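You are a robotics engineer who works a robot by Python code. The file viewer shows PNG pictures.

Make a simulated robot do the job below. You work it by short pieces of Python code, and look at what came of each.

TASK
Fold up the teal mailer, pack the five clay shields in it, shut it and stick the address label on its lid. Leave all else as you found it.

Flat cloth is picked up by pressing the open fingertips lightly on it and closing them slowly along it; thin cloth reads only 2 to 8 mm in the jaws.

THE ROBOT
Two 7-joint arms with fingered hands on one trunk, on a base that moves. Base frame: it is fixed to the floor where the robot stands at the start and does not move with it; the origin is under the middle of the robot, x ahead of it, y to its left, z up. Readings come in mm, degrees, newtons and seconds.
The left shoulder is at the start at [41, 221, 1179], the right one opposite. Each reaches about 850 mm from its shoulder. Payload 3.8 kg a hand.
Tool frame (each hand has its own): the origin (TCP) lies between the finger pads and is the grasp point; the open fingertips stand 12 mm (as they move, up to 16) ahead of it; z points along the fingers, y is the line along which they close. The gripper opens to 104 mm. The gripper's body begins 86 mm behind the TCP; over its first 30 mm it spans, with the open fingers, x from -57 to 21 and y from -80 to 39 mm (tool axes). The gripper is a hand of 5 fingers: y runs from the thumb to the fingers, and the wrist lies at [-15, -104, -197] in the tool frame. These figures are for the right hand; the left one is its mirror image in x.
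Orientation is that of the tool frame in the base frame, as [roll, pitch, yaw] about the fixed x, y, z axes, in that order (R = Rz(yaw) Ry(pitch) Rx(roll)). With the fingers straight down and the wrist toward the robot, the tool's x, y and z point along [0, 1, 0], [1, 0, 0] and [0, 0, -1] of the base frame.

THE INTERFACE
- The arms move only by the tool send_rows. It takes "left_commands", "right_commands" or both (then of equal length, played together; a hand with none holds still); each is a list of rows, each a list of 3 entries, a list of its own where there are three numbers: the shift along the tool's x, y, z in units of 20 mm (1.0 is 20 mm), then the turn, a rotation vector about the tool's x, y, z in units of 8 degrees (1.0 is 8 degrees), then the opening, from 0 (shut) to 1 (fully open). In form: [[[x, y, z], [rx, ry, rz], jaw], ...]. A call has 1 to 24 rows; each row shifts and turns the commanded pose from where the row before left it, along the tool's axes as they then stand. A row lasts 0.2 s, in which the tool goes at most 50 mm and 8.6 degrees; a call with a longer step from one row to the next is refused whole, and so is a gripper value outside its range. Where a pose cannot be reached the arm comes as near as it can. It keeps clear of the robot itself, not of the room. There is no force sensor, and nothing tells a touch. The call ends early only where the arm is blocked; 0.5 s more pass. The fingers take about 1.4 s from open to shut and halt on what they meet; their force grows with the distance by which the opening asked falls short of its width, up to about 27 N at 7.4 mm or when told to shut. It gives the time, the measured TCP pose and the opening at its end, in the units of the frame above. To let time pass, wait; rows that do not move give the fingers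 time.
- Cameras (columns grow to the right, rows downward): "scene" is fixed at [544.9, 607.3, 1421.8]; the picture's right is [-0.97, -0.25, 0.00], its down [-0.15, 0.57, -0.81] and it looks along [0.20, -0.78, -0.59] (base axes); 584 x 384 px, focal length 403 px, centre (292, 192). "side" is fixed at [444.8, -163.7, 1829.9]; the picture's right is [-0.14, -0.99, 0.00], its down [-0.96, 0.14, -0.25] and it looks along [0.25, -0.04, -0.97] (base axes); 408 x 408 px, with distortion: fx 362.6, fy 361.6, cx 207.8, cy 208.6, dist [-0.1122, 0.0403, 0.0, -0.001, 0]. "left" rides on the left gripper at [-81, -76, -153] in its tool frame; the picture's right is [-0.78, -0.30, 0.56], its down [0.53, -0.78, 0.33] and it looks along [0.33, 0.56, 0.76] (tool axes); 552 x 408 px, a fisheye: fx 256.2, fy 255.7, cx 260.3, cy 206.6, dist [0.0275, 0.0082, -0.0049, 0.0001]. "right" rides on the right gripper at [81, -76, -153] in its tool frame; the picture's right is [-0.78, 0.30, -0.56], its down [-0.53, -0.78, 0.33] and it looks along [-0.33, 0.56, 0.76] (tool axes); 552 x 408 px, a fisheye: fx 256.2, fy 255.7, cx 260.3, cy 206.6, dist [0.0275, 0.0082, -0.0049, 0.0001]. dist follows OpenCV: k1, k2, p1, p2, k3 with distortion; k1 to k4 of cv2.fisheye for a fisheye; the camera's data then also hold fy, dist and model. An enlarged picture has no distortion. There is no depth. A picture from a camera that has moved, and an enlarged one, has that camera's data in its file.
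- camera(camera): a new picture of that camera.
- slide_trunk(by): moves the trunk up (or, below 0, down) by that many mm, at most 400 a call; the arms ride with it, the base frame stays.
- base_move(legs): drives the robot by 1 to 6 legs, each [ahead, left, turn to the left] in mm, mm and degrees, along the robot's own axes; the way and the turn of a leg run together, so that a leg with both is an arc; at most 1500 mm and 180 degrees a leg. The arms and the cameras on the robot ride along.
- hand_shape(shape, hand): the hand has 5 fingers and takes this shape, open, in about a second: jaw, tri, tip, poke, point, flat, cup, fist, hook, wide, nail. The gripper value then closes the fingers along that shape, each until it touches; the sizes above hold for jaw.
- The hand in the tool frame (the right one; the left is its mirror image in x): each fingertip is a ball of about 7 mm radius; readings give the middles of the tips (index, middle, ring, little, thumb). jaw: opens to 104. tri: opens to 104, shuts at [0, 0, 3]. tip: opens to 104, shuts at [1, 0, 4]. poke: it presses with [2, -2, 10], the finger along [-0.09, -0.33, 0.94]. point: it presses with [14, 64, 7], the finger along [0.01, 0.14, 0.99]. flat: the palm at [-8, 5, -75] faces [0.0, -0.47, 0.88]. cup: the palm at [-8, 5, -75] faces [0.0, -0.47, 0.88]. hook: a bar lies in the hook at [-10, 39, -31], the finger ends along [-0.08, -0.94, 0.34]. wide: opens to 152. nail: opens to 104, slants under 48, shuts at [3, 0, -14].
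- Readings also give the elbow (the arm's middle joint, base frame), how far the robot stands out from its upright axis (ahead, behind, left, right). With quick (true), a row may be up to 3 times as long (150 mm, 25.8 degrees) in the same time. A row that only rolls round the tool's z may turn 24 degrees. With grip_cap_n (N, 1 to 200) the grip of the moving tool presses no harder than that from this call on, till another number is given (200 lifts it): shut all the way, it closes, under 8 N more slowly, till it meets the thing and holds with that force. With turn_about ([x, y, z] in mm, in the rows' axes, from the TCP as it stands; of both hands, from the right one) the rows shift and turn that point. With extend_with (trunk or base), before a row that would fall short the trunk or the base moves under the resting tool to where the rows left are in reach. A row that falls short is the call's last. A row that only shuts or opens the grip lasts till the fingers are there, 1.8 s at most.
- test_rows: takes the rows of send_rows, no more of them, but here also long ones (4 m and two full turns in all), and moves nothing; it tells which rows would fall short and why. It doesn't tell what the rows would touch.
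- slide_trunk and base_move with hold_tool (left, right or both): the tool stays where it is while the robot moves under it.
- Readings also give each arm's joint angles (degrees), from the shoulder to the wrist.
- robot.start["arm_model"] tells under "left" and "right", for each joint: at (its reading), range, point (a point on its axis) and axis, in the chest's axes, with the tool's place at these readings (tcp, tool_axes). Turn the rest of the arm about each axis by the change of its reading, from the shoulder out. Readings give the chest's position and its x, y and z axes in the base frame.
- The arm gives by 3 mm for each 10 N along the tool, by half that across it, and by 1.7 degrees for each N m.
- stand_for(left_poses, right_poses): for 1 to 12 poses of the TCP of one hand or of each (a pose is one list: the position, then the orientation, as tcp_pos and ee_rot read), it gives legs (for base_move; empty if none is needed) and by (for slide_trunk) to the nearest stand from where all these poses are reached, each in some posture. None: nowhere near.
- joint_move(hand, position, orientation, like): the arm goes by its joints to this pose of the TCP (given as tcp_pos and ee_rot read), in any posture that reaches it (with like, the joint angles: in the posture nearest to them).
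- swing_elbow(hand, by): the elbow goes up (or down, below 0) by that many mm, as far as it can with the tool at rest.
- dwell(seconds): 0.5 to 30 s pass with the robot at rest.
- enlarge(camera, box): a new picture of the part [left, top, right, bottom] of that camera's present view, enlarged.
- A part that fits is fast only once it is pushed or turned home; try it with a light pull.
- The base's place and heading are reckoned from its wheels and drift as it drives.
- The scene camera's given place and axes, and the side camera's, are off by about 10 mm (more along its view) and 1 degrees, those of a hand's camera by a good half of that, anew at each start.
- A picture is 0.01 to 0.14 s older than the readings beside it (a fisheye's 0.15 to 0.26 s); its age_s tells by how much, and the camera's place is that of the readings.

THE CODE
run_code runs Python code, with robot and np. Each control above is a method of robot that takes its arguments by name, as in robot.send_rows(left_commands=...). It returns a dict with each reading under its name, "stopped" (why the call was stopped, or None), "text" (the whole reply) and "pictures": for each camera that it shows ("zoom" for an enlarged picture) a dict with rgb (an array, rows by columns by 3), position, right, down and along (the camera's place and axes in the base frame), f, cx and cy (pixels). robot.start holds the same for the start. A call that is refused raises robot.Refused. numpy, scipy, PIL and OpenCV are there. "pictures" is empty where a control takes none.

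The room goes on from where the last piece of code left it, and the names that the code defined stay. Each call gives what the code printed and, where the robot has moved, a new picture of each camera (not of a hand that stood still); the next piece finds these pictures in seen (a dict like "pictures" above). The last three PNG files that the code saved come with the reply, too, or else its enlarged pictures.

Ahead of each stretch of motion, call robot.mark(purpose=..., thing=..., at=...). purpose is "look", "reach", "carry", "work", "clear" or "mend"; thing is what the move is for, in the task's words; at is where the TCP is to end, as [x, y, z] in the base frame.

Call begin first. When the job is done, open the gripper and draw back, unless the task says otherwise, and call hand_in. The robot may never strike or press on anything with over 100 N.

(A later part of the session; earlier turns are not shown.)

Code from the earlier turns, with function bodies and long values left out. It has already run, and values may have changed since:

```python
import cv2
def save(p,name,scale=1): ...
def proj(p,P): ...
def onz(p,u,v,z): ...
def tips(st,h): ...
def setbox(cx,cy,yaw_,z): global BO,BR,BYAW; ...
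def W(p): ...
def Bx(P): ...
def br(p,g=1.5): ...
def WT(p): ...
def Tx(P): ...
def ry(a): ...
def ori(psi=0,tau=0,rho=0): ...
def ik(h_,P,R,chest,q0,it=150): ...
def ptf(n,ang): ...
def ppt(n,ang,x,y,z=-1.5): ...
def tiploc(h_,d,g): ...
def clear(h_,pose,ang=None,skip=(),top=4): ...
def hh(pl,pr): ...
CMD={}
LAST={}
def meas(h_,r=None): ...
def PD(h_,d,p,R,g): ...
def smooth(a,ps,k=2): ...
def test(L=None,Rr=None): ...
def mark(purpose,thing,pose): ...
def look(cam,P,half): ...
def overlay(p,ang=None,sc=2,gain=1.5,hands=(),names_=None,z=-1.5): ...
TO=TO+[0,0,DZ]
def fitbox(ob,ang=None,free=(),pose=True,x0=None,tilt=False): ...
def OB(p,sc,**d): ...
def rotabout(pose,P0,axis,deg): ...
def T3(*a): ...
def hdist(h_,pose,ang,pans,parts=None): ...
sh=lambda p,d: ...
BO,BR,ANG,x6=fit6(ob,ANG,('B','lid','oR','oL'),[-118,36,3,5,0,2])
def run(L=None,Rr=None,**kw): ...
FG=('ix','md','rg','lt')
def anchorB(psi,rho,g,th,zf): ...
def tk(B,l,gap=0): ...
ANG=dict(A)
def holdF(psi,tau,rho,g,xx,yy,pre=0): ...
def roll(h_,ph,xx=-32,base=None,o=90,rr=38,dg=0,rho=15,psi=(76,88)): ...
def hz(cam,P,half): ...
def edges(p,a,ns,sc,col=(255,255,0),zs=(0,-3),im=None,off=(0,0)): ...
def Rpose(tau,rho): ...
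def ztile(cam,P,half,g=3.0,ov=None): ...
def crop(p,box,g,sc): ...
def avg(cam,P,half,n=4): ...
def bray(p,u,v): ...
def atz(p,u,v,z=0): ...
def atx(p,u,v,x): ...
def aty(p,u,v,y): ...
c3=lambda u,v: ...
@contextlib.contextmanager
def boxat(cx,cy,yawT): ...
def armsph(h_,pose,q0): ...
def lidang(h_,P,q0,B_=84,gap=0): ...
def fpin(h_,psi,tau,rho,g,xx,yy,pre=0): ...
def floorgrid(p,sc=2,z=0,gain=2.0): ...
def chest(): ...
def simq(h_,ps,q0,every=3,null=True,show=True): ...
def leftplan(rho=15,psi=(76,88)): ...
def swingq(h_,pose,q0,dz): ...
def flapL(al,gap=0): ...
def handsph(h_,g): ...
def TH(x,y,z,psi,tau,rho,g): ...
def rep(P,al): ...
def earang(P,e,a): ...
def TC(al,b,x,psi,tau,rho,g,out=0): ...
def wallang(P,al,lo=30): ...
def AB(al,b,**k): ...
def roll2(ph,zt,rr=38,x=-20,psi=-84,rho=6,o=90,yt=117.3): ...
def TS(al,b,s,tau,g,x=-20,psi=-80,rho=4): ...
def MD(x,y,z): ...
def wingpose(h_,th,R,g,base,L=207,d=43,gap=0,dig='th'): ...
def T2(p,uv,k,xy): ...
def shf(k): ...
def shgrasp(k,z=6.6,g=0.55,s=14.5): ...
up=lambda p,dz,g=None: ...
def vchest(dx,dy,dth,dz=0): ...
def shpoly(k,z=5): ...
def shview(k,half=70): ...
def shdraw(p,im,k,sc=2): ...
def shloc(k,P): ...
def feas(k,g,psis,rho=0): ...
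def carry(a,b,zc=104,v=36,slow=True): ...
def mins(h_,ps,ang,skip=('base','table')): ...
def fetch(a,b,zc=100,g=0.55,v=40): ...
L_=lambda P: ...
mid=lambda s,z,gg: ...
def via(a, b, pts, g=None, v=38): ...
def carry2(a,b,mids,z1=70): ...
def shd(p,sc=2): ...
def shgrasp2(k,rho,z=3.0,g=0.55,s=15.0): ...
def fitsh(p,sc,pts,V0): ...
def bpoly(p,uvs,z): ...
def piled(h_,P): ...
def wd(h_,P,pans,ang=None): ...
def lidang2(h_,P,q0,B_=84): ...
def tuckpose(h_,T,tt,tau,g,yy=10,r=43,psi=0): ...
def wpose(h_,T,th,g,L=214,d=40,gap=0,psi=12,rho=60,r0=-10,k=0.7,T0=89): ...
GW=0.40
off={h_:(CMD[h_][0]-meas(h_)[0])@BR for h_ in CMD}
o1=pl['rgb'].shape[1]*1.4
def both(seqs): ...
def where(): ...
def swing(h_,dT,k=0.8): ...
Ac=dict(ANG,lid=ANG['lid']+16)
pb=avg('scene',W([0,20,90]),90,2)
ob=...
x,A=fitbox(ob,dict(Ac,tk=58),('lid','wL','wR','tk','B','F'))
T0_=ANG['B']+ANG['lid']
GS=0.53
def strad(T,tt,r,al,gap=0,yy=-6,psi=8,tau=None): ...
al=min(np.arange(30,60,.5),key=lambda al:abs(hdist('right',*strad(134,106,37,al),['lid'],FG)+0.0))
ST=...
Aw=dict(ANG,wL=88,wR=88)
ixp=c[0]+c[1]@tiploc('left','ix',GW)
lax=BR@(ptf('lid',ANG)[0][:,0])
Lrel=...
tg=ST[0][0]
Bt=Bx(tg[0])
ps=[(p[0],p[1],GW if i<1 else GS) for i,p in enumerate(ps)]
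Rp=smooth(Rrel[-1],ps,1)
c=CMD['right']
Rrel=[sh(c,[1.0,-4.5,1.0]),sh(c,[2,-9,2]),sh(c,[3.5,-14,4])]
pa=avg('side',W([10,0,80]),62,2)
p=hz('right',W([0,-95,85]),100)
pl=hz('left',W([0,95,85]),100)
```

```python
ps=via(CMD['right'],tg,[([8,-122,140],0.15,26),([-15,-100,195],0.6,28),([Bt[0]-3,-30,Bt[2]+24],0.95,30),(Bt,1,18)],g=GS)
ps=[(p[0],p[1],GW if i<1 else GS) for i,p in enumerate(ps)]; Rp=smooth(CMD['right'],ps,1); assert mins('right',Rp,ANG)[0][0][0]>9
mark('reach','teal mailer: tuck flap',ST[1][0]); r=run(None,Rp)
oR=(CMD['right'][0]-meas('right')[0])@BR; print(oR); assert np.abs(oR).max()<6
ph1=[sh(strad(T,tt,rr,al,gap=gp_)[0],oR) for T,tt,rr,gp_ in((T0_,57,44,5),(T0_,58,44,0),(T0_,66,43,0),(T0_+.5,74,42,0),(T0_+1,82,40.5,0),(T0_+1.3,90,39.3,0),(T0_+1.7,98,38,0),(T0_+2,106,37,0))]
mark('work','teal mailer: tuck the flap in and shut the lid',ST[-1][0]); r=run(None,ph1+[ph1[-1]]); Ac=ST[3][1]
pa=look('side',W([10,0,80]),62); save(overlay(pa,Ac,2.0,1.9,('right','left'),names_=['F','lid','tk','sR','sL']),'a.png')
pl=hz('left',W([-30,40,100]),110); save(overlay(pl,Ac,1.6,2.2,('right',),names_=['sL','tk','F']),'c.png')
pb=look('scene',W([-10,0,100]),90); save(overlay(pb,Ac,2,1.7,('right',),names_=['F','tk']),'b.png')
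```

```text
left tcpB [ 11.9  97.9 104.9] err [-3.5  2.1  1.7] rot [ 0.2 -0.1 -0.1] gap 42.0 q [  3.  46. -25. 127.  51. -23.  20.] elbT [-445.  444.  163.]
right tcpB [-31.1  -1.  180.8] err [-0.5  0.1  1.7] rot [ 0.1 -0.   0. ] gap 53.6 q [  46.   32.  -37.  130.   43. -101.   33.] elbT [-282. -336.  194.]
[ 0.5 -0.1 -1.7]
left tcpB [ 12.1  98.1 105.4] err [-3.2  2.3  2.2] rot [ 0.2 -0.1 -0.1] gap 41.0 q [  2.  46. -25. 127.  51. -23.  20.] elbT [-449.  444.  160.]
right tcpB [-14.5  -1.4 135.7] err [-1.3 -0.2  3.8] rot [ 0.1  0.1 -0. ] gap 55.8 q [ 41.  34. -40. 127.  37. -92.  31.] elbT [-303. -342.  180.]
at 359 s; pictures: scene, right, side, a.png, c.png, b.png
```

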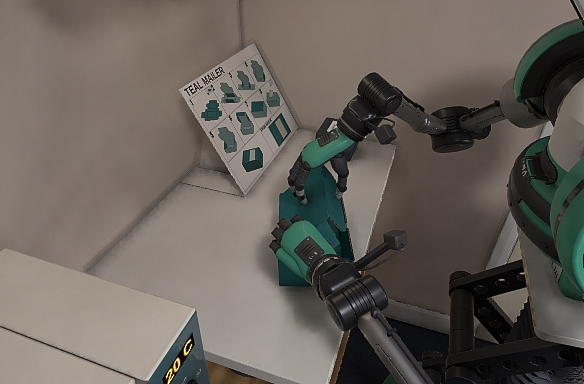

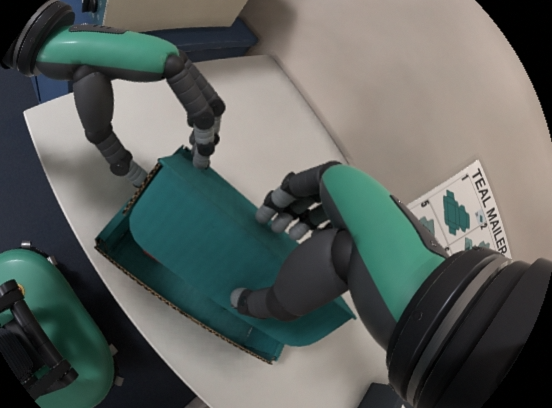

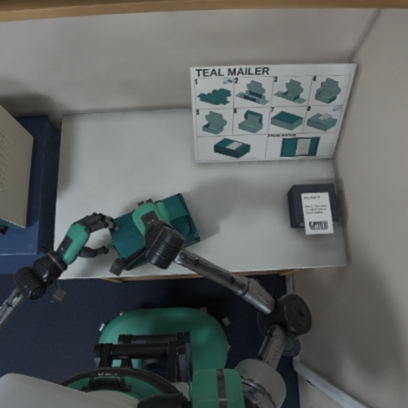

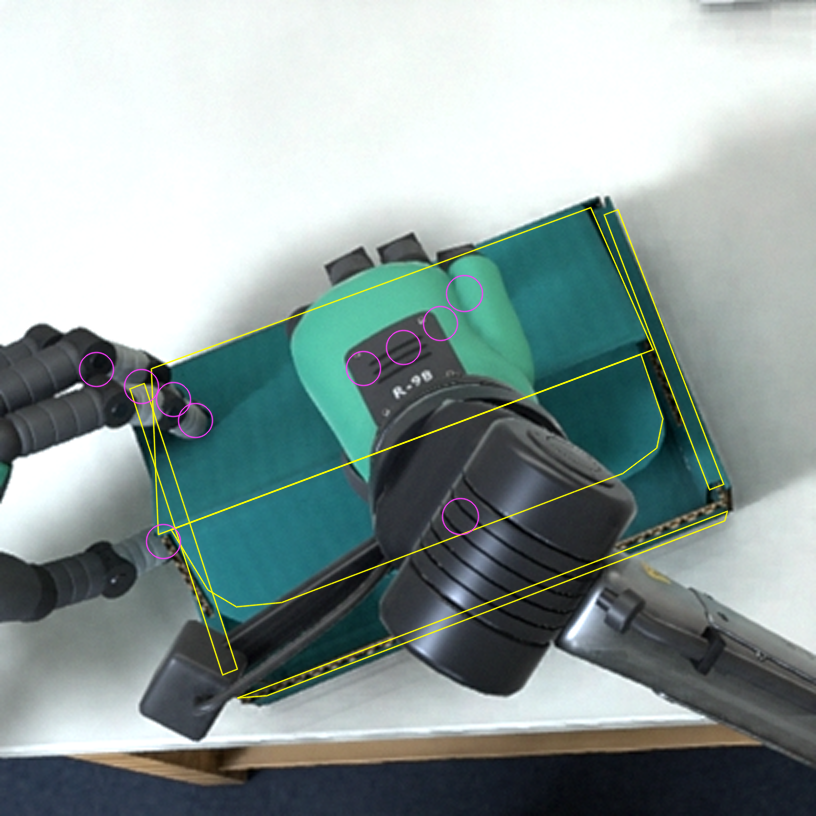

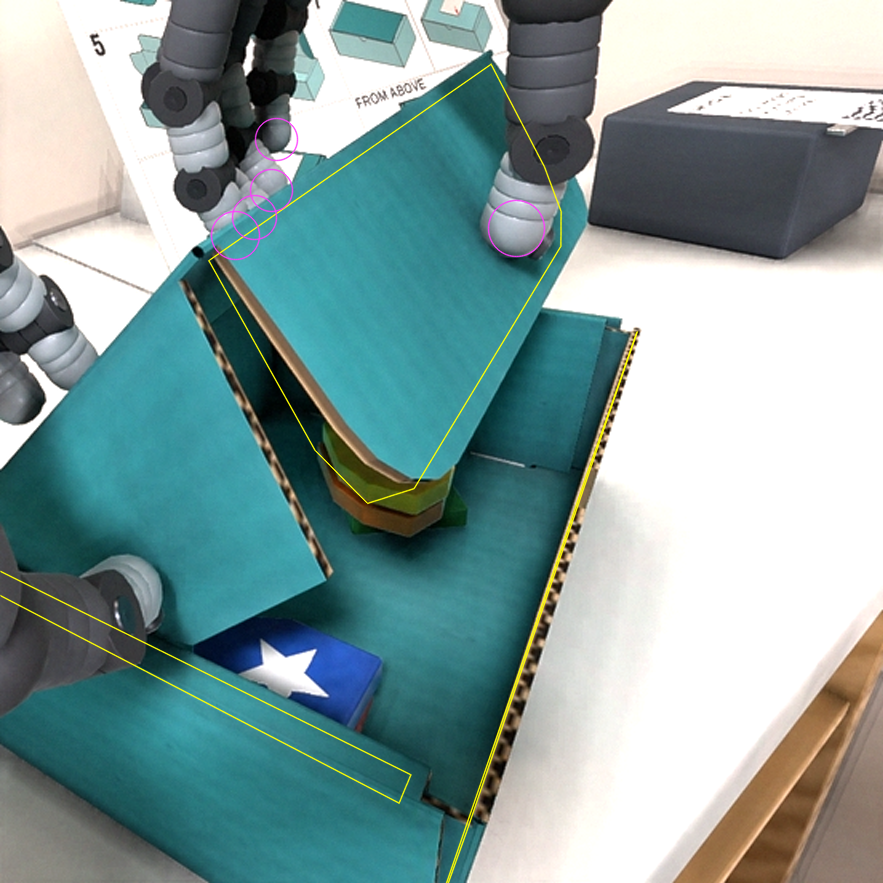

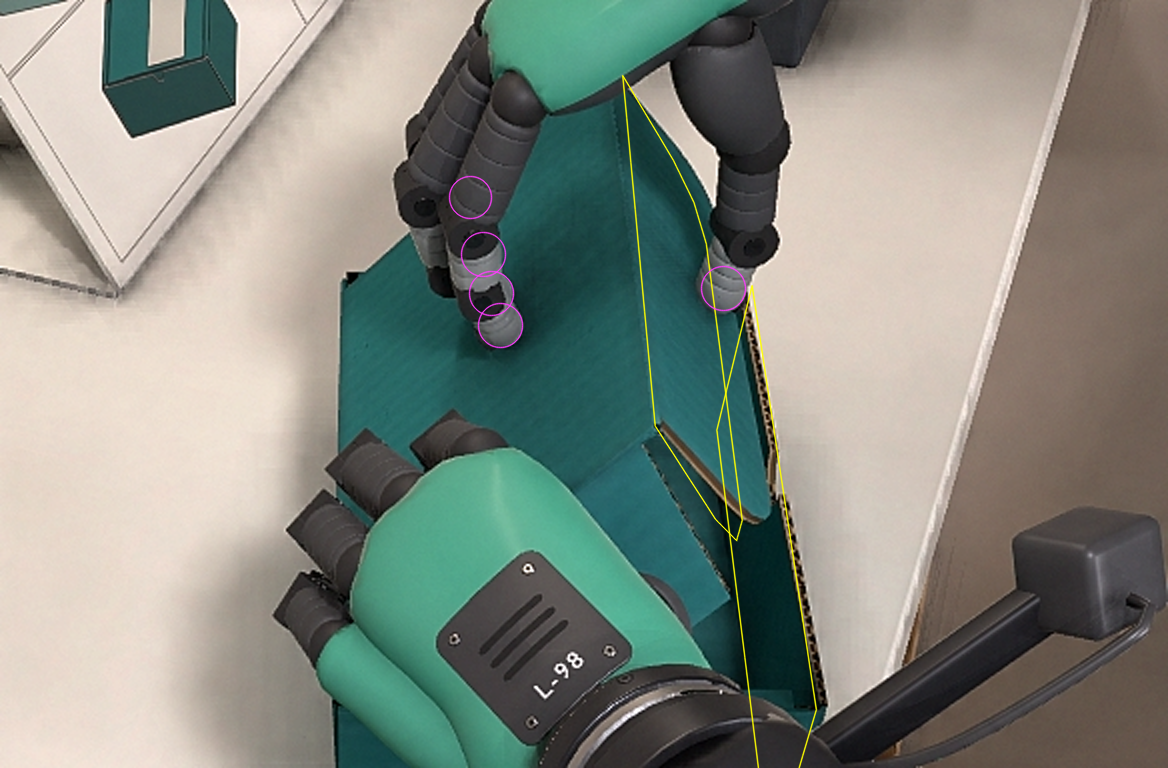

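```python
ob=OB(pa,2,fRm=(731,507),fLm=(243,700),bR=(600,199))+OB(pb,2,fLm=(822,708),bR=(346,277))
ob+=[(pl,('lid',264.5,98,-1.5),198/1.6,253/1.6),(pl,('lid',264.5,-98,-1.5),490/1.6,54/1.6),(pl,('tk',325,71,-3),445/1.6,476/1.6),(pl,('tk',303,93,-1.5),362/1.6,455/1.6),(pl,('F',-134,-106,-1.5),637/1.6,329/1.6),(pl,('F',-134,106,-1.5),483/1.6,820/1.6),(pl,('wL',237,156,-1.5),329/1.6,574/1.6),(pb,('tk',303,93,-1.5),730/2,503/2),(pb,('lid',264.5,98,-1.5),652/2,429/2)]
x,A=fitbox(ob,dict(Ac,tk=98),('lid','wL','tk','B','F')); print((x[:2]-BO[:2])@BR[:2,:2]); setbox(x[0],x[1],x[2],TO[2]); ANG.update(A)
Q=Bx(tips(LAST['r'],'right')); Rt,t_=ptf('tk',ANG); Rl,tl=ptf('lid',ANG); print('thumb on tuck',np.round((Q[4]-t_)@Rt-[264.5,0,0],1),'fingers',np.round((Q[:3]-tl)@Rl,1).tolist())
print('wall top inner',ppt('F',ANG,-134,0,0))
for tt in(ANG['tk'],102,105):
  for T in(148,152,155): print(tt,T,np.round(ppt('tk',dict(ANG,lid=T-ANG['B'],tk=tt),325,0,-3),1))
save(overlay(pl,ANG,1.6,2.2,('right',),names_=['sL','tk','F']),'c.png')
```

```text
centre T [-57.5 -35.7   0. ] yawT 19.34 pitch -0.0 {'lid': 45.6, 'wL': 91.5, 'tk': 100.5, 'B': 87.7, 'F': 83.9} res [-0.2 -0.   0.2  0.5  2.6 -0.3  0.2 -0.8  0.5  0.4  0.2  1.8 -0.8  1.4  1.8 -0.9 -3.9 -3.2 -1.2  0.1 -0.1  1.6  0.8  0.5 -0.1  1.3  1.6  0.9]
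[-0.5 -0.7]
thumb on tuck [ 38.4  -5.7 -10.4] fingers [[215.3, 9.6, -10.0], [213.5, -7.6, -11.6], [214.1, -24.6, -15.5]]
wall top inner [-72.6   0.   65.3]
100.5 148 [-65.    0.   78.6]
100.5 152 [-65.6   0.   69.2]
100.5 155 [-65.7   0.   62.1]
102 148 [-63.5   0.   78. ]
102 152 [-64.1   0.   68.7]
102 155 [-64.1   0.   61.7]
105 148 [-60.5   0.   76.9]
105 152 [-61.1   0.   67.8]
105 155 [-61.   0.  61.]
at 359 s; pictures: c.png
```

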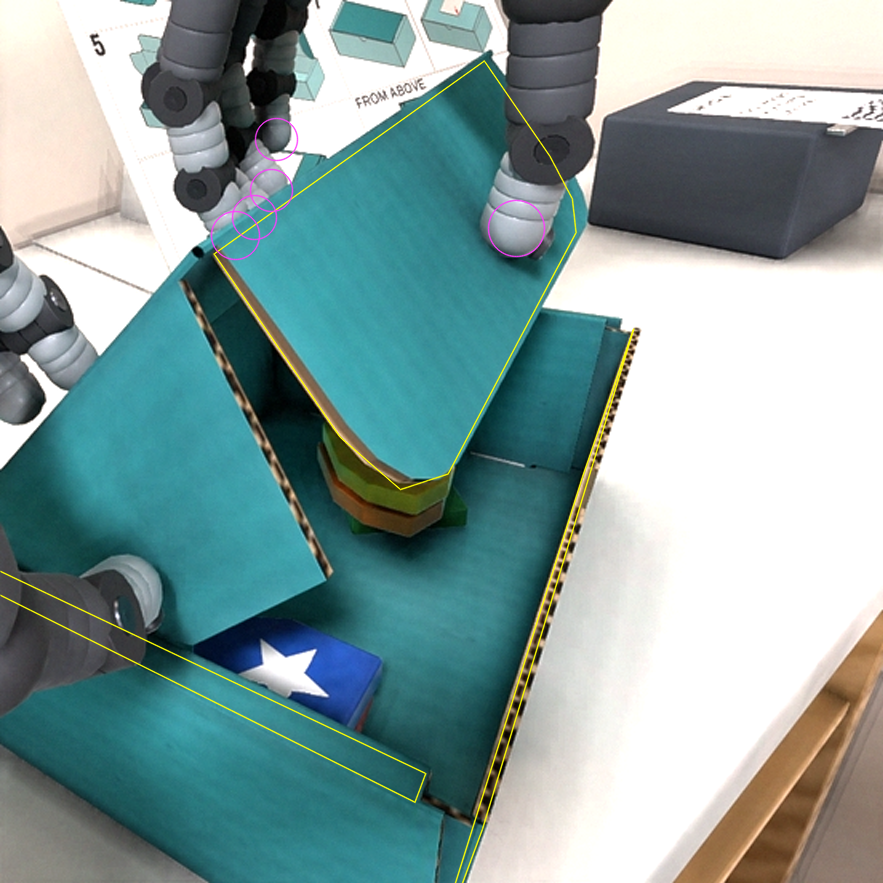

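```python
Hh=W(ppt('lid',ANG,133.5,0)); ax=BR@[0,1,0]; C0=CMD['right']; TA=ANG['B']+ANG['lid']
sw=lambda d,ex=0: sh(rotabout(C0,Hh,ax,-d),[ex,0,0])
r=run(None,[sw(3,.4),sw(6.5,.8),sw(10,1),sw(13.5,1),sw(17,1),sw(17,1)]); Ac=dict(ANG,lid=ANG['lid']+15.5)
pl=hz('left',W([-45,30,85]),100); save(overlay(pl,Ac,1.6,2.2,('right',),names_=['tk','F']),'c.png')
pb=look('scene',W([-30,0,85]),75); save(overlay(pb,Ac,2,1.8,('right',),names_=['F','tk']),'b.png')
```

```text
left tcpB [ 13.9  98.5 105.5] err [-3.5  2.2  2.3] rot [ 0.2 -0.2 -0.2] gap 41.0 q [  3.  46. -25. 127.  51. -23.  20.] elbT [-449.  444.  160.]
right tcpB [-27.4  -0.3 108.8] err [0.3 0.1 3.9] rot [-0.3 -0.4  0. ] gap 55.4 q [ 24.  44. -41. 138.  18. -70.  36.] elbT [-378. -389.  173.]
at 360 s; pictures: scene, right, side, c.png, b.png
```

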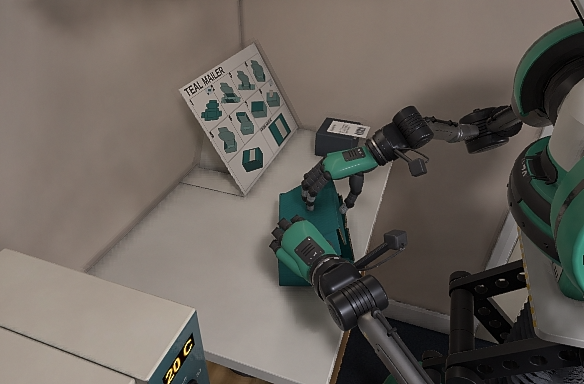

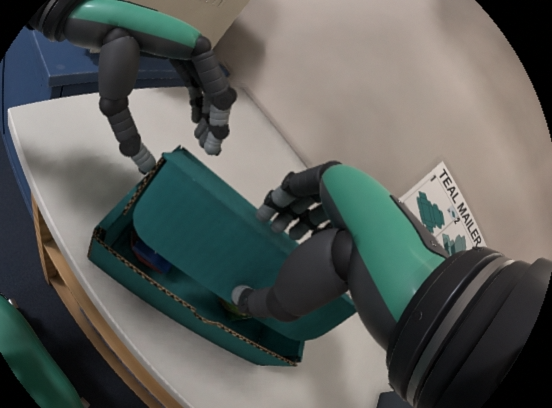

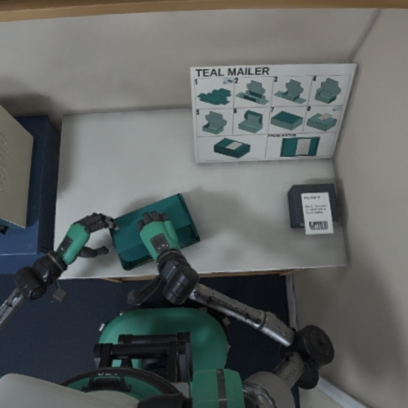

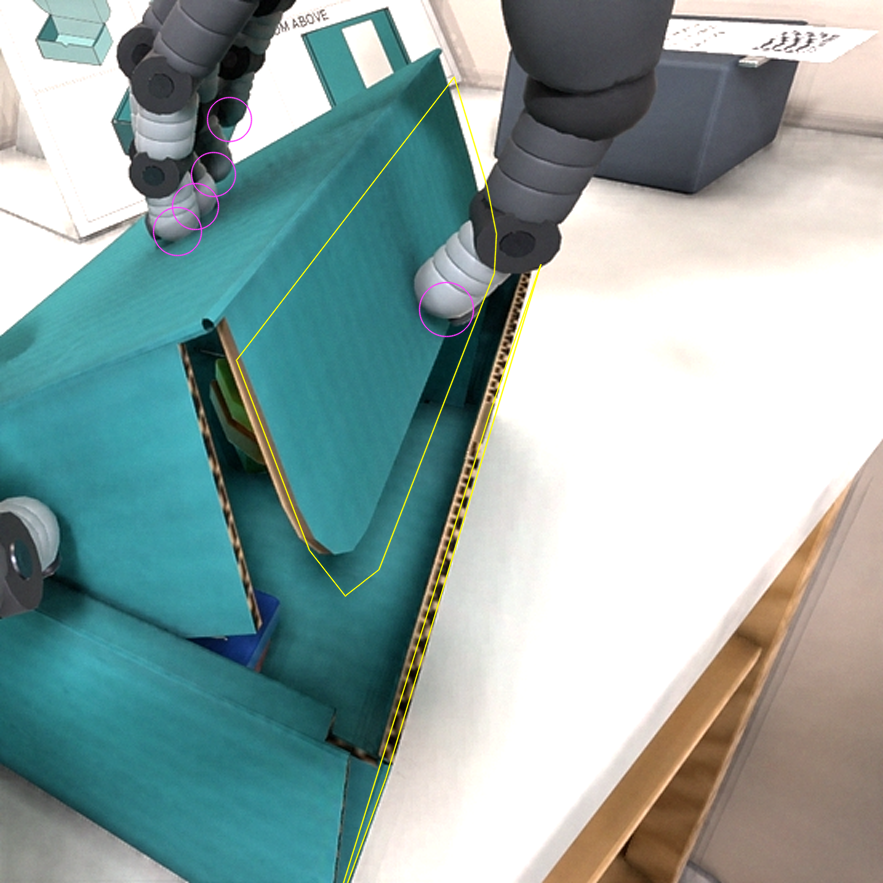

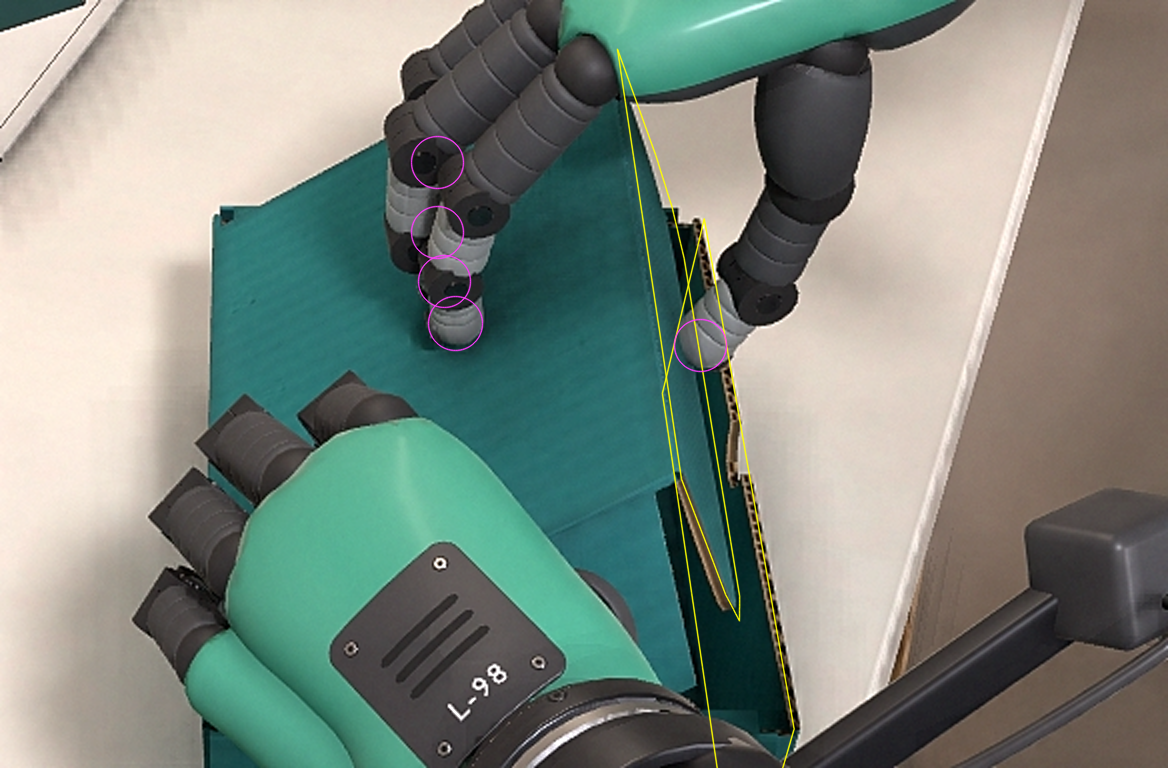

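```python
mp,mR=meas('right'); c=CMD['right']; er=mp-c[0]
ixm=Bx(mp+mR@tiploc('right','ix',GS)); thm=Bx(mp+mR@tiploc('right','th',GS)); print(ixm,thm)
Hb=Bx(Hh); Tn=146.0
def close(dT,zmin):
    P=rotabout((mp,mR,GS),Hh,ax,-dT); ix=P[0]+P[1]@tiploc('right','ix',GS)
    for b in np.arange(0,70,.25):
        Q=rotabout(P,ix,ax,b)
        if Bx(Q[0]+Q[1]@tiploc('right','th',GS))[2]>=zmin: break
    return (Q[0]-er,Q[1],GS),np.round(Bx(ix),1),np.round(Bx(Q[0]+Q[1]@tiploc('right','th',GS)),1),b
CL=[close(d,z) for d,z in((3.5,77),(7,77),(10,77),(13,77.5),(16,78.5),(19,80),(22,82),(25,84),(28,85),(31,85))]
for P,ix,th,b in CL: print(ix,th,b)
ps=[p[0] for p in CL]; test(None,ps)
r=run(None,ps[:6]+[ps[5]]); print(np.round(Bx(tips(r,'right')),1)); Ac=dict(ANG,lid=165-ANG['B'],tk=92)
pl=hz('left',W([-45,30,75]),100); save(overlay(pl,None,1.6,2.2),'c.png')
pb=look('scene',W([-30,0,75]),75); save(overlay(pb,Ac,2,1.8,('right',),names_=['F','lid']),'b.png')
```

```text
[  5.6   9.9 114.4] [-60.3  -4.7  97.1]
[  2.7   9.9 110.4] [-62.1  -4.7  89.1] 0.0
[  0.    9.9 106.3] [-63.3  -4.7  81. ] 0.0
[ -2.    9.9 102.6] [-65.4  -4.7  77.3] 3.0
[-3.9  9.9 98.8] [-68.7  -4.7  77.7] 9.75
[-5.6  9.9 94.9] [-71.8  -4.7  78.6] 17.0
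[-7.   9.9 90.9] [-74.4  -4.7  80.2] 24.75
[-8.3  9.9 86.8] [-76.3  -4.7  82.1] 32.75
[-9.3  9.9 82.7] [-77.5  -4.7  84.2] 41.0
[-10.1   9.9  78.6] [-78.   -4.7  85.1] 48.25
[-10.7   9.9  74.4] [-78.1  -4.7  85. ] 54.75
right 10 every row is in reach
right fingertips at the last pose, as now bent (base frame): [[641.0, -44.0, 877.0], [647.0, -60.0, 877.0], [653.0, -76.0, 880.0], [662.0, -88.0, 892.0], [578.0, -75.0, 888.0]]
left tcpB [ 14.2  98.5 105.3] err [-3.2  2.3  2.1] rot [ 0.2 -0.1 -0.1] gap 41.0 q [  2.  46. -25. 127.  51. -23.  20.] elbT [-449.  444.  160.]
right tcpB [-41.1   1.7  88.7] err [-0.4  2.1  4. ] rot [ 0.1 -0.4 -0.1] gap 53.0 q [ 23.  44. -42. 137.  20. -73.  35.] elbT [-376. -390.  171.]
[[ -8.1  11.4  90.7]
 [ -3.7  -4.5  91.1]
 [ -3.  -22.3  94.6]
 [ -1.7 -35.4 108.2]
 [-72.3  -2.5  79.4]]
at 362 s; pictures: scene, right, side, c.png, b.png
```

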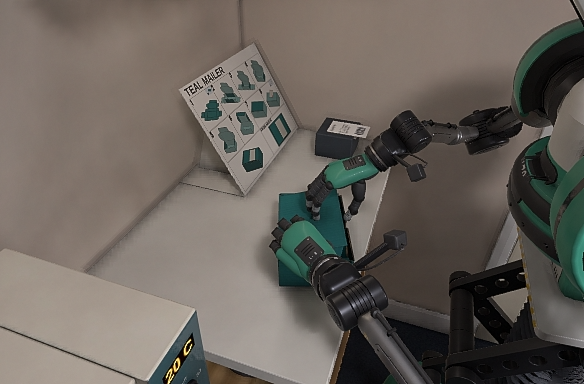

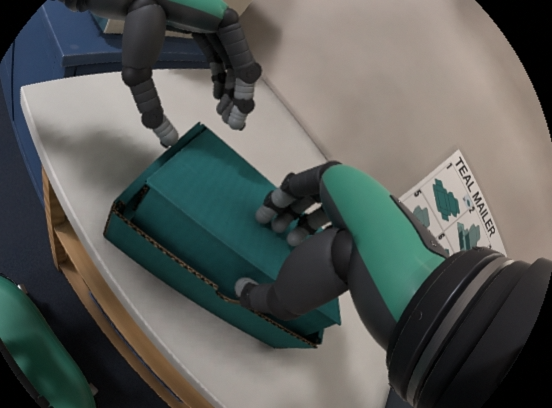

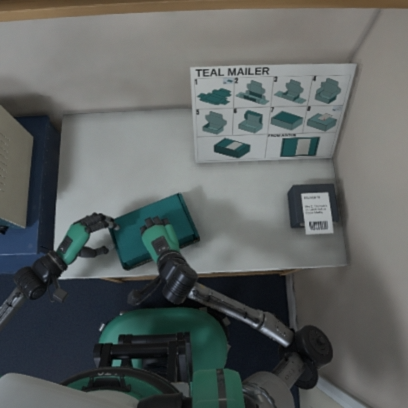

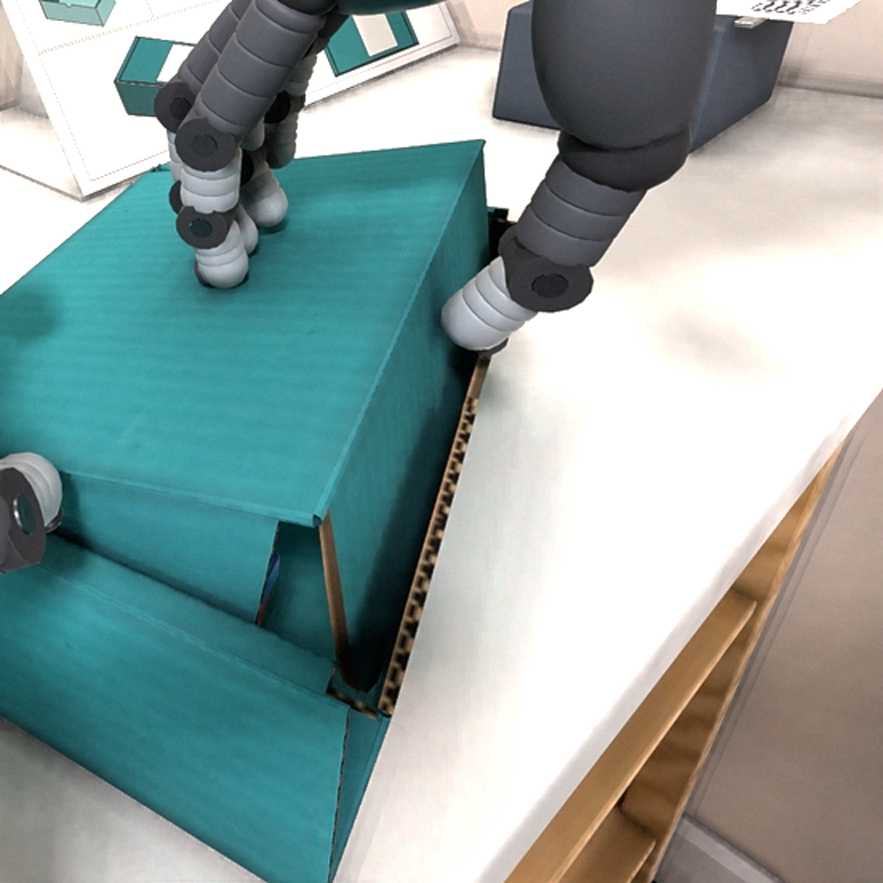

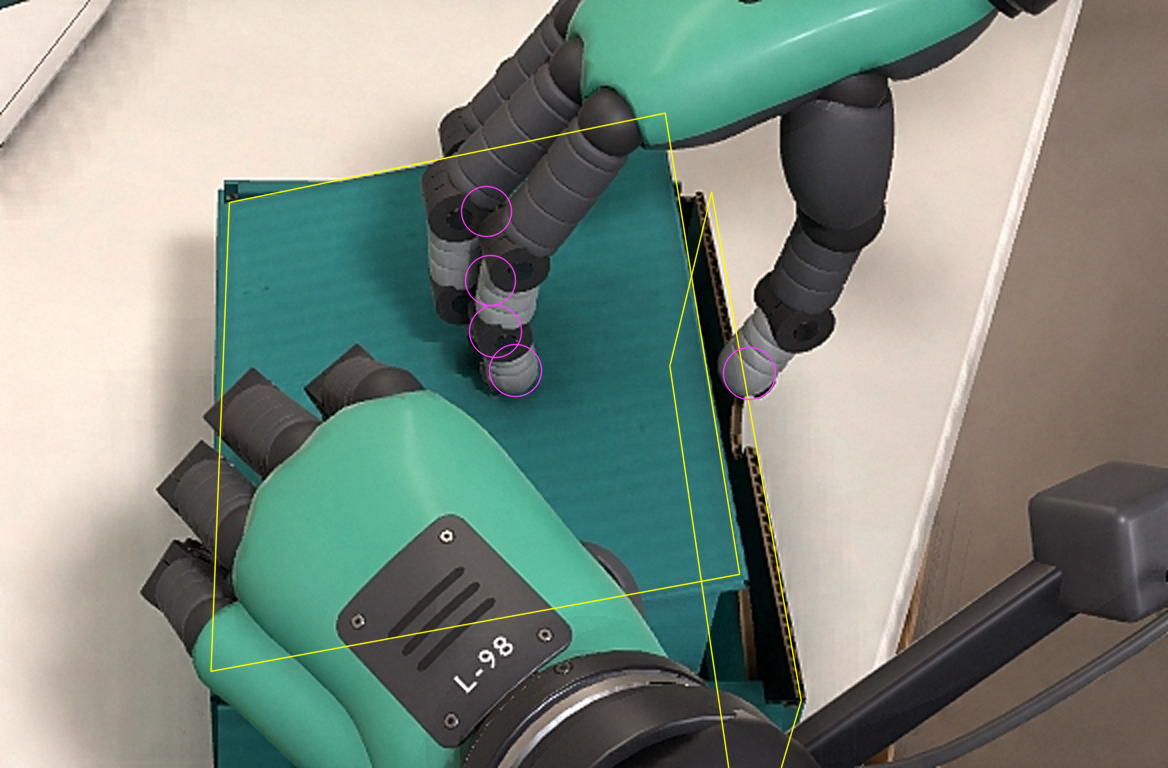

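```python
last=close(32,85)[0]; r=run(None,ps[6:]+[last,last]); print(np.round(Bx(tips(r,'right')),1)); Ac=dict(ANG,lid=180-ANG['B'],tk=88)
pl=hz('left',W([-30,40,65]),120); save(overlay(pl,None,1.6,2.0),'c.png')
pb=look('scene',W([-20,0,65]),75); save(overlay(pb,Ac,2,1.8,('right',),names_=['F','lid']),'b.png')
p=hz('right',W([-30,10,65]),150); save(overlay(p,None,1.6,2.0),'a.png')
```

```text
left tcpB [ 14.2  98.5 105.3] err [-3.2  2.3  2.1] rot [ 0.2 -0.2 -0.1] gap 41.0 q [  2.  46. -25. 127.  51. -23.  20.] elbT [-449.  444.  160.]
right tcpB [-43.3  -0.1  81.4] err [0.1 0.3 3.5] rot [ 0.  -0.  -0.2] gap 54.2 q [ 35.  35. -42. 126.  37. -92.  31.] elbT [-322. -354.  165.]
[[-12.9   9.9  72.1]
 [ -9.4  -7.   72.2]
 [ -5.5 -24.2  74.1]
 [  0.2 -37.4  86.5]
 [-79.7  -5.1  84.4]]
at 364 s; pictures: scene, right, side, c.png, b.png, a.png
```

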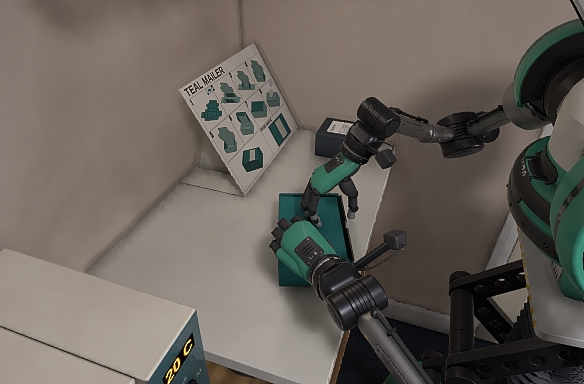

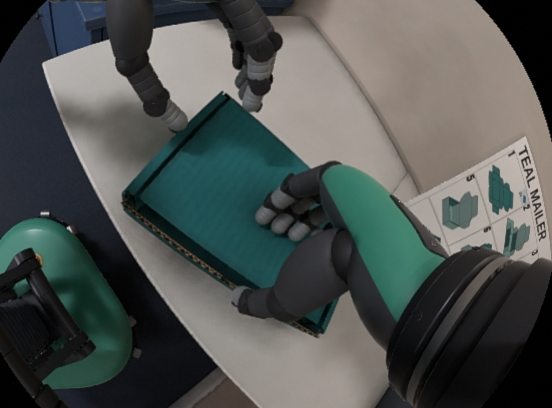

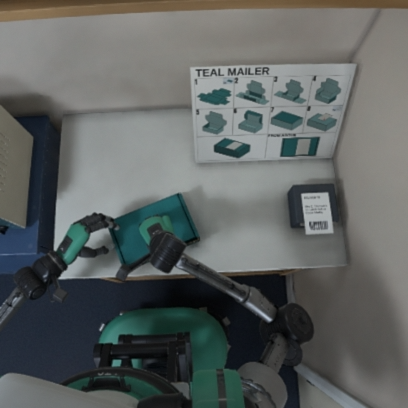

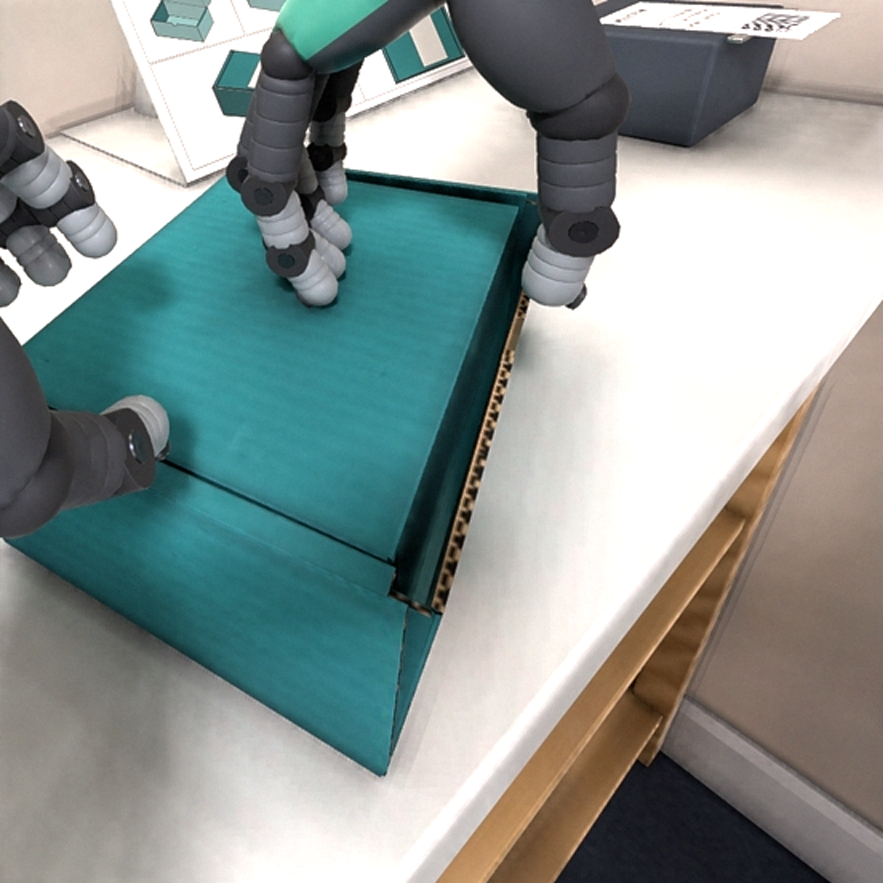

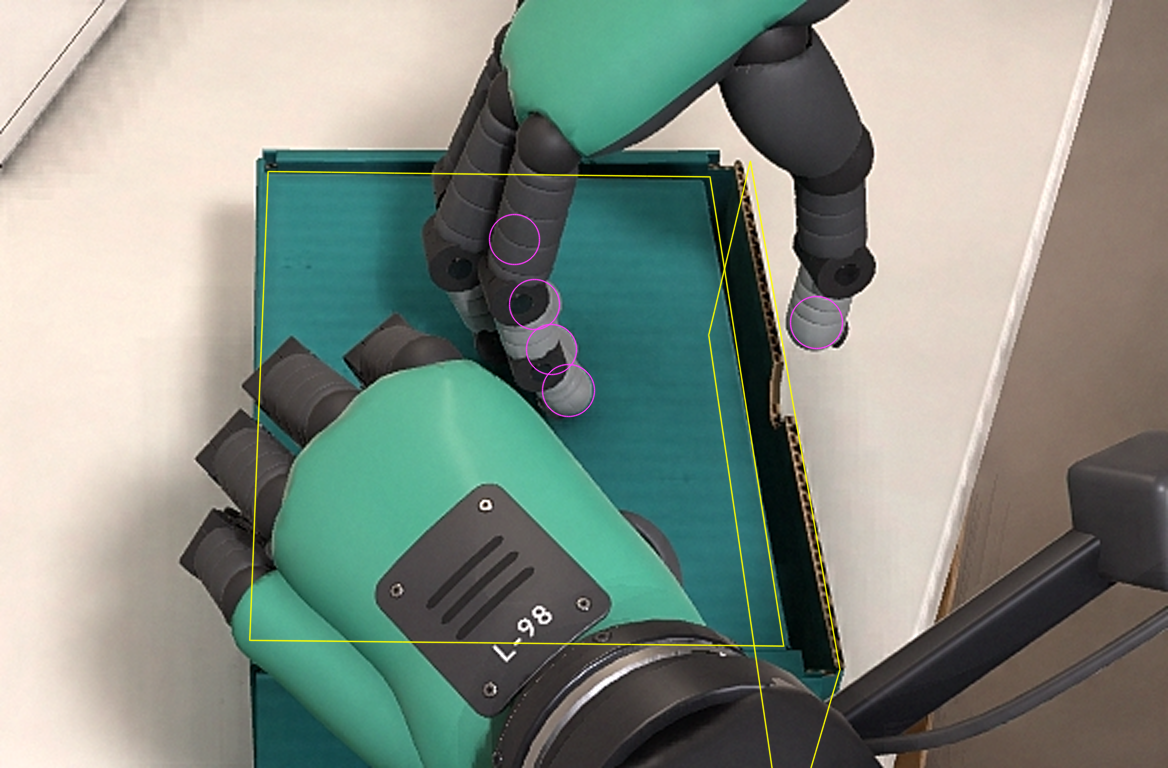

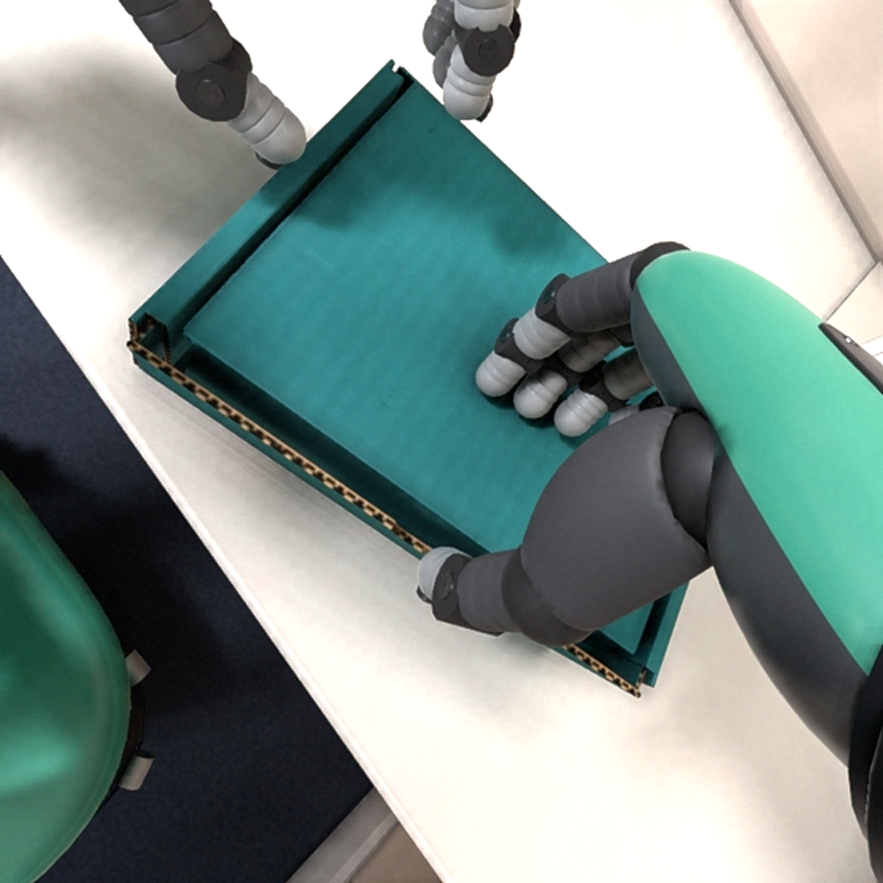

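```python
sa=avg('side',WT([-30,-483,73]),34,3); sb=avg('scene',WT([-35,-483,73]),34,3); sl=hz('left',WT([-35,-483,73]),34)
save(br(sa,1.3),'a.png',2); save(np.vstack([cv2.resize(br(sb,1.3),(1168,768)),cv2.resize(br(sl,1.2),(1168,1168))[300:800]]),'b.png')
p=avg('side',WT([200,-365,75]),72,3); 
# rectify the sheet's bottom row
u_=np.array([148,0,266])/304.4; ss,yy_=np.meshgrid(np.arange(200,0,-0.33),np.arange(-156,-573,-0.33),indexing='ij'); P=WT(np.array([155,0,-2])+ss.reshape(-1,1)*u_+np.outer(yy_.ravel(),[0,1,0]))
p=avg('side',WT([215,-365,100]),84,3); uv=proj(p,P).reshape(ss.shape+(2,)).astype(np.float32)-.5; save(cv2.remap(br(p,1.4),uv[...,0],uv[...,1],cv2.INTER_CUBIC),'c.png')
```

```text
at 364 s; pictures: a.png, b.png, c.png
```

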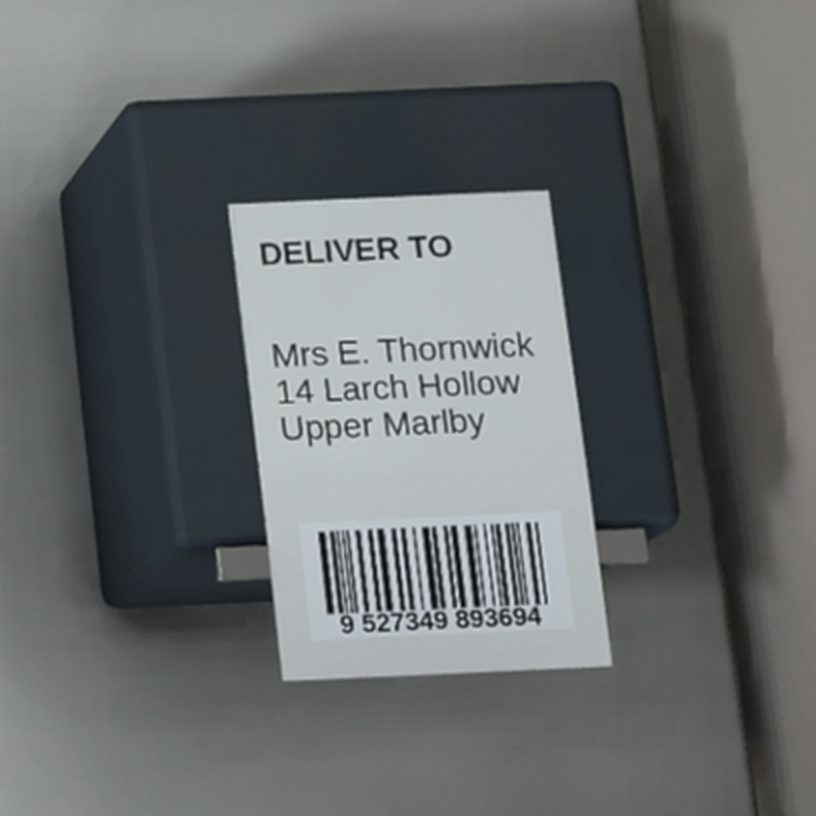

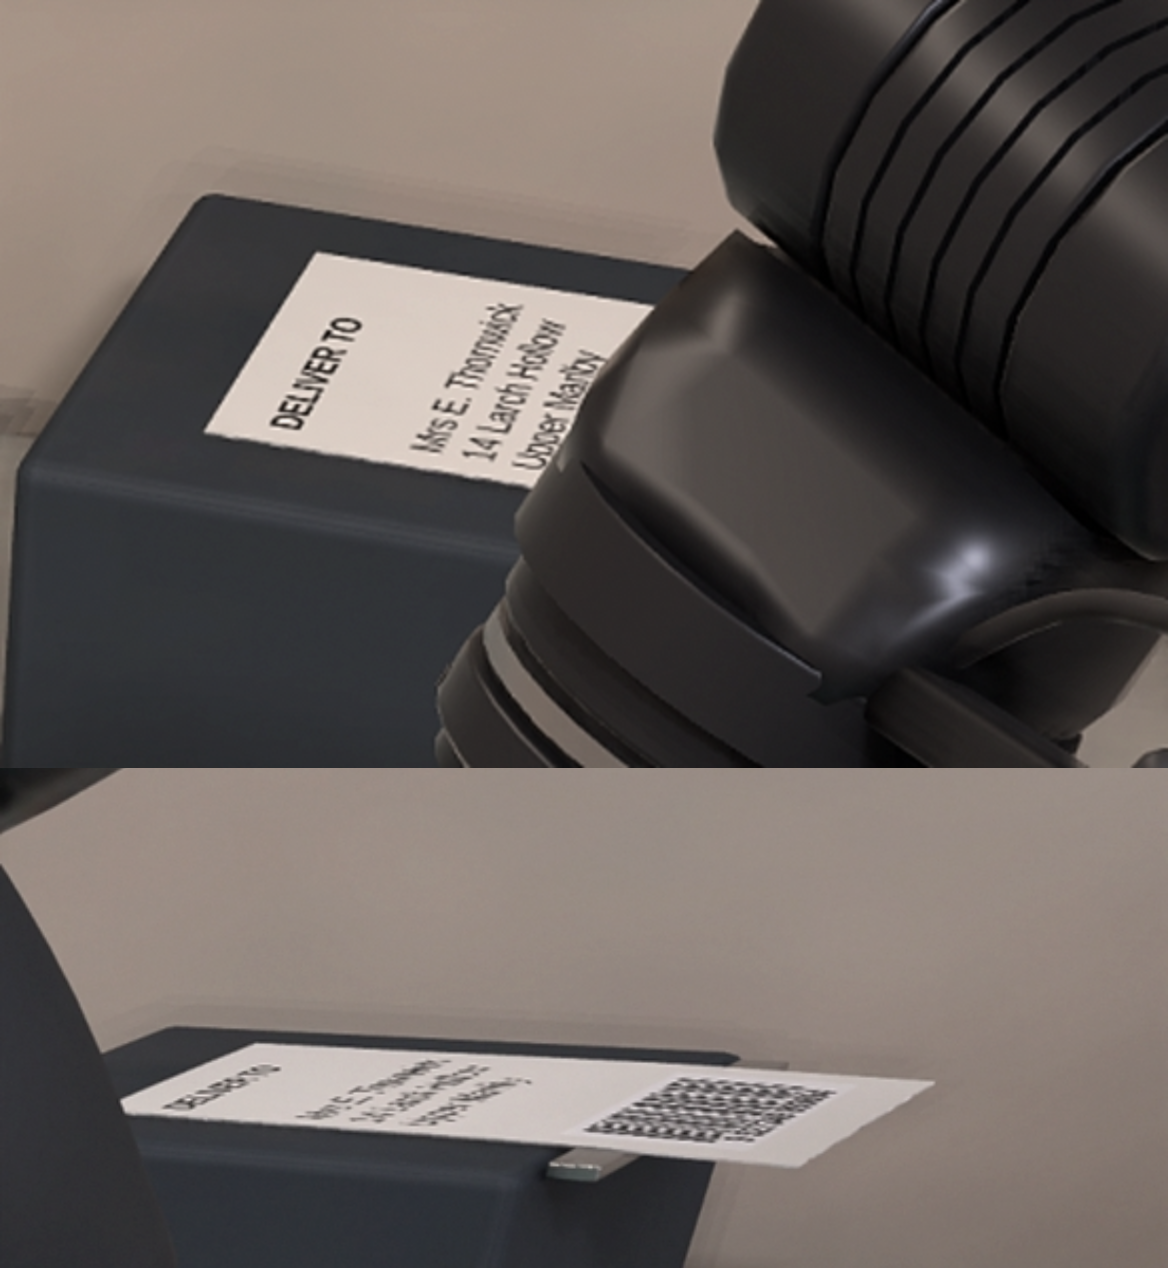

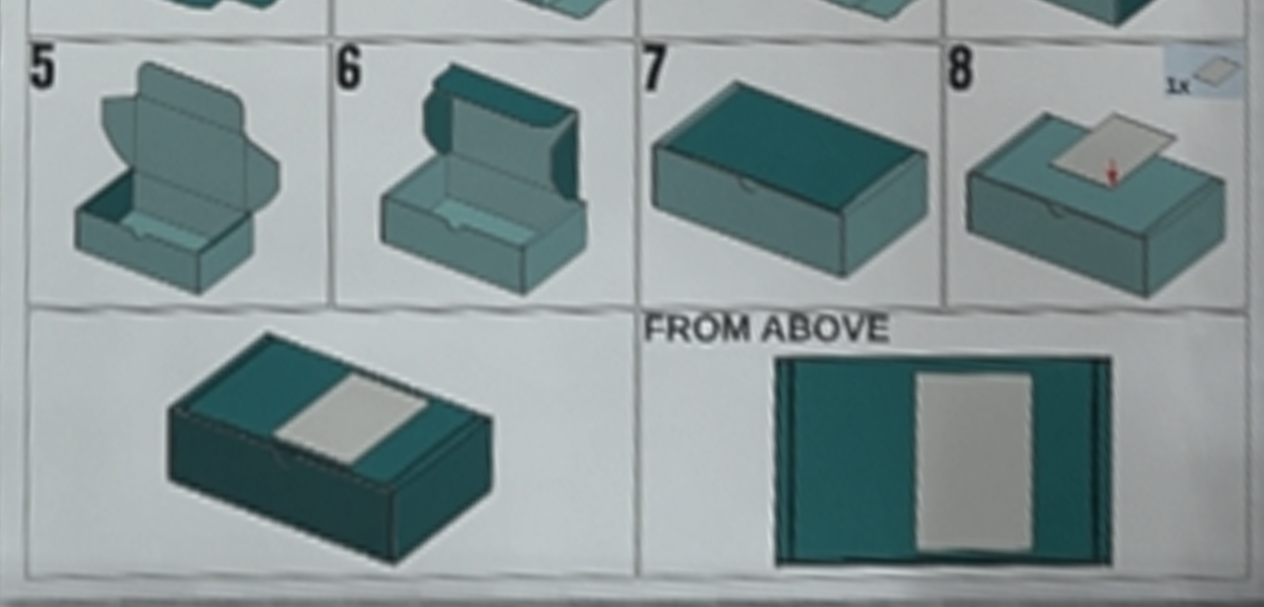

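```python
k=sl['rgb'].shape[1]/1168; Lc=lambda u,v:(sl,u*k,(v-768+300)*k)
C=[T3((sa,229/2,204/2),(sb,205/2,432/2)),T3((sa,549/2,190/2),(sb,317/2,252/2)),T3((sa,549/2,190/2),Lc(254,1044)),T3((sa,283/2,682/2),Lc(802,1167)),T3((sa,612/2,666/2),Lc(935,1082)),T3((sa,217/2,581/2),Lc(598,1168))]
LAB=np.array([Tx(onz(sa,u/2,v/2,TO[2]+72)) for u,v in((229,204),(549,190),(612,666),(283,682))]); print(np.round(LAB,1))
print(Tx(chest()[0]),Tx(ik('right',*CMD['right'][:2],chest(),LAST['r']['right_joint angles'])[3][0]))
```

```text
T [  23.9 -445.7   72.8] B [ -59.  -413.8   72.8] err [0.2 0.2]
T [  23.8 -521.7   72.9] B [ -84.3 -485.5   72.9] err [0.2 0.2]
T [  24.2 -521.8   72.6] B [ -83.9 -485.7   72.6] err [0.1 0.1]
T [ -90.4 -445.4   72.1] B [-166.8 -375.7   72.1] err [0.1 0.1]
T [ -90.  -521.5   71.9] B [-191.6 -447.6   71.9] err [0.2 0.2]
T [ -65.9 -432.8   72.1] B [-139.5 -372.    72.1] err [0.3 0.3]
[[  24.4 -445.9   72. ]
 [  24.3 -522.    72. ]
 [ -90.2 -521.5   72. ]
 [ -90.5 -445.4   72. ]]
[-501.9   21.3  380. ] [-462.9 -130.9  376.1]
at 364 s; pictures: none, as the robot has not moved
```

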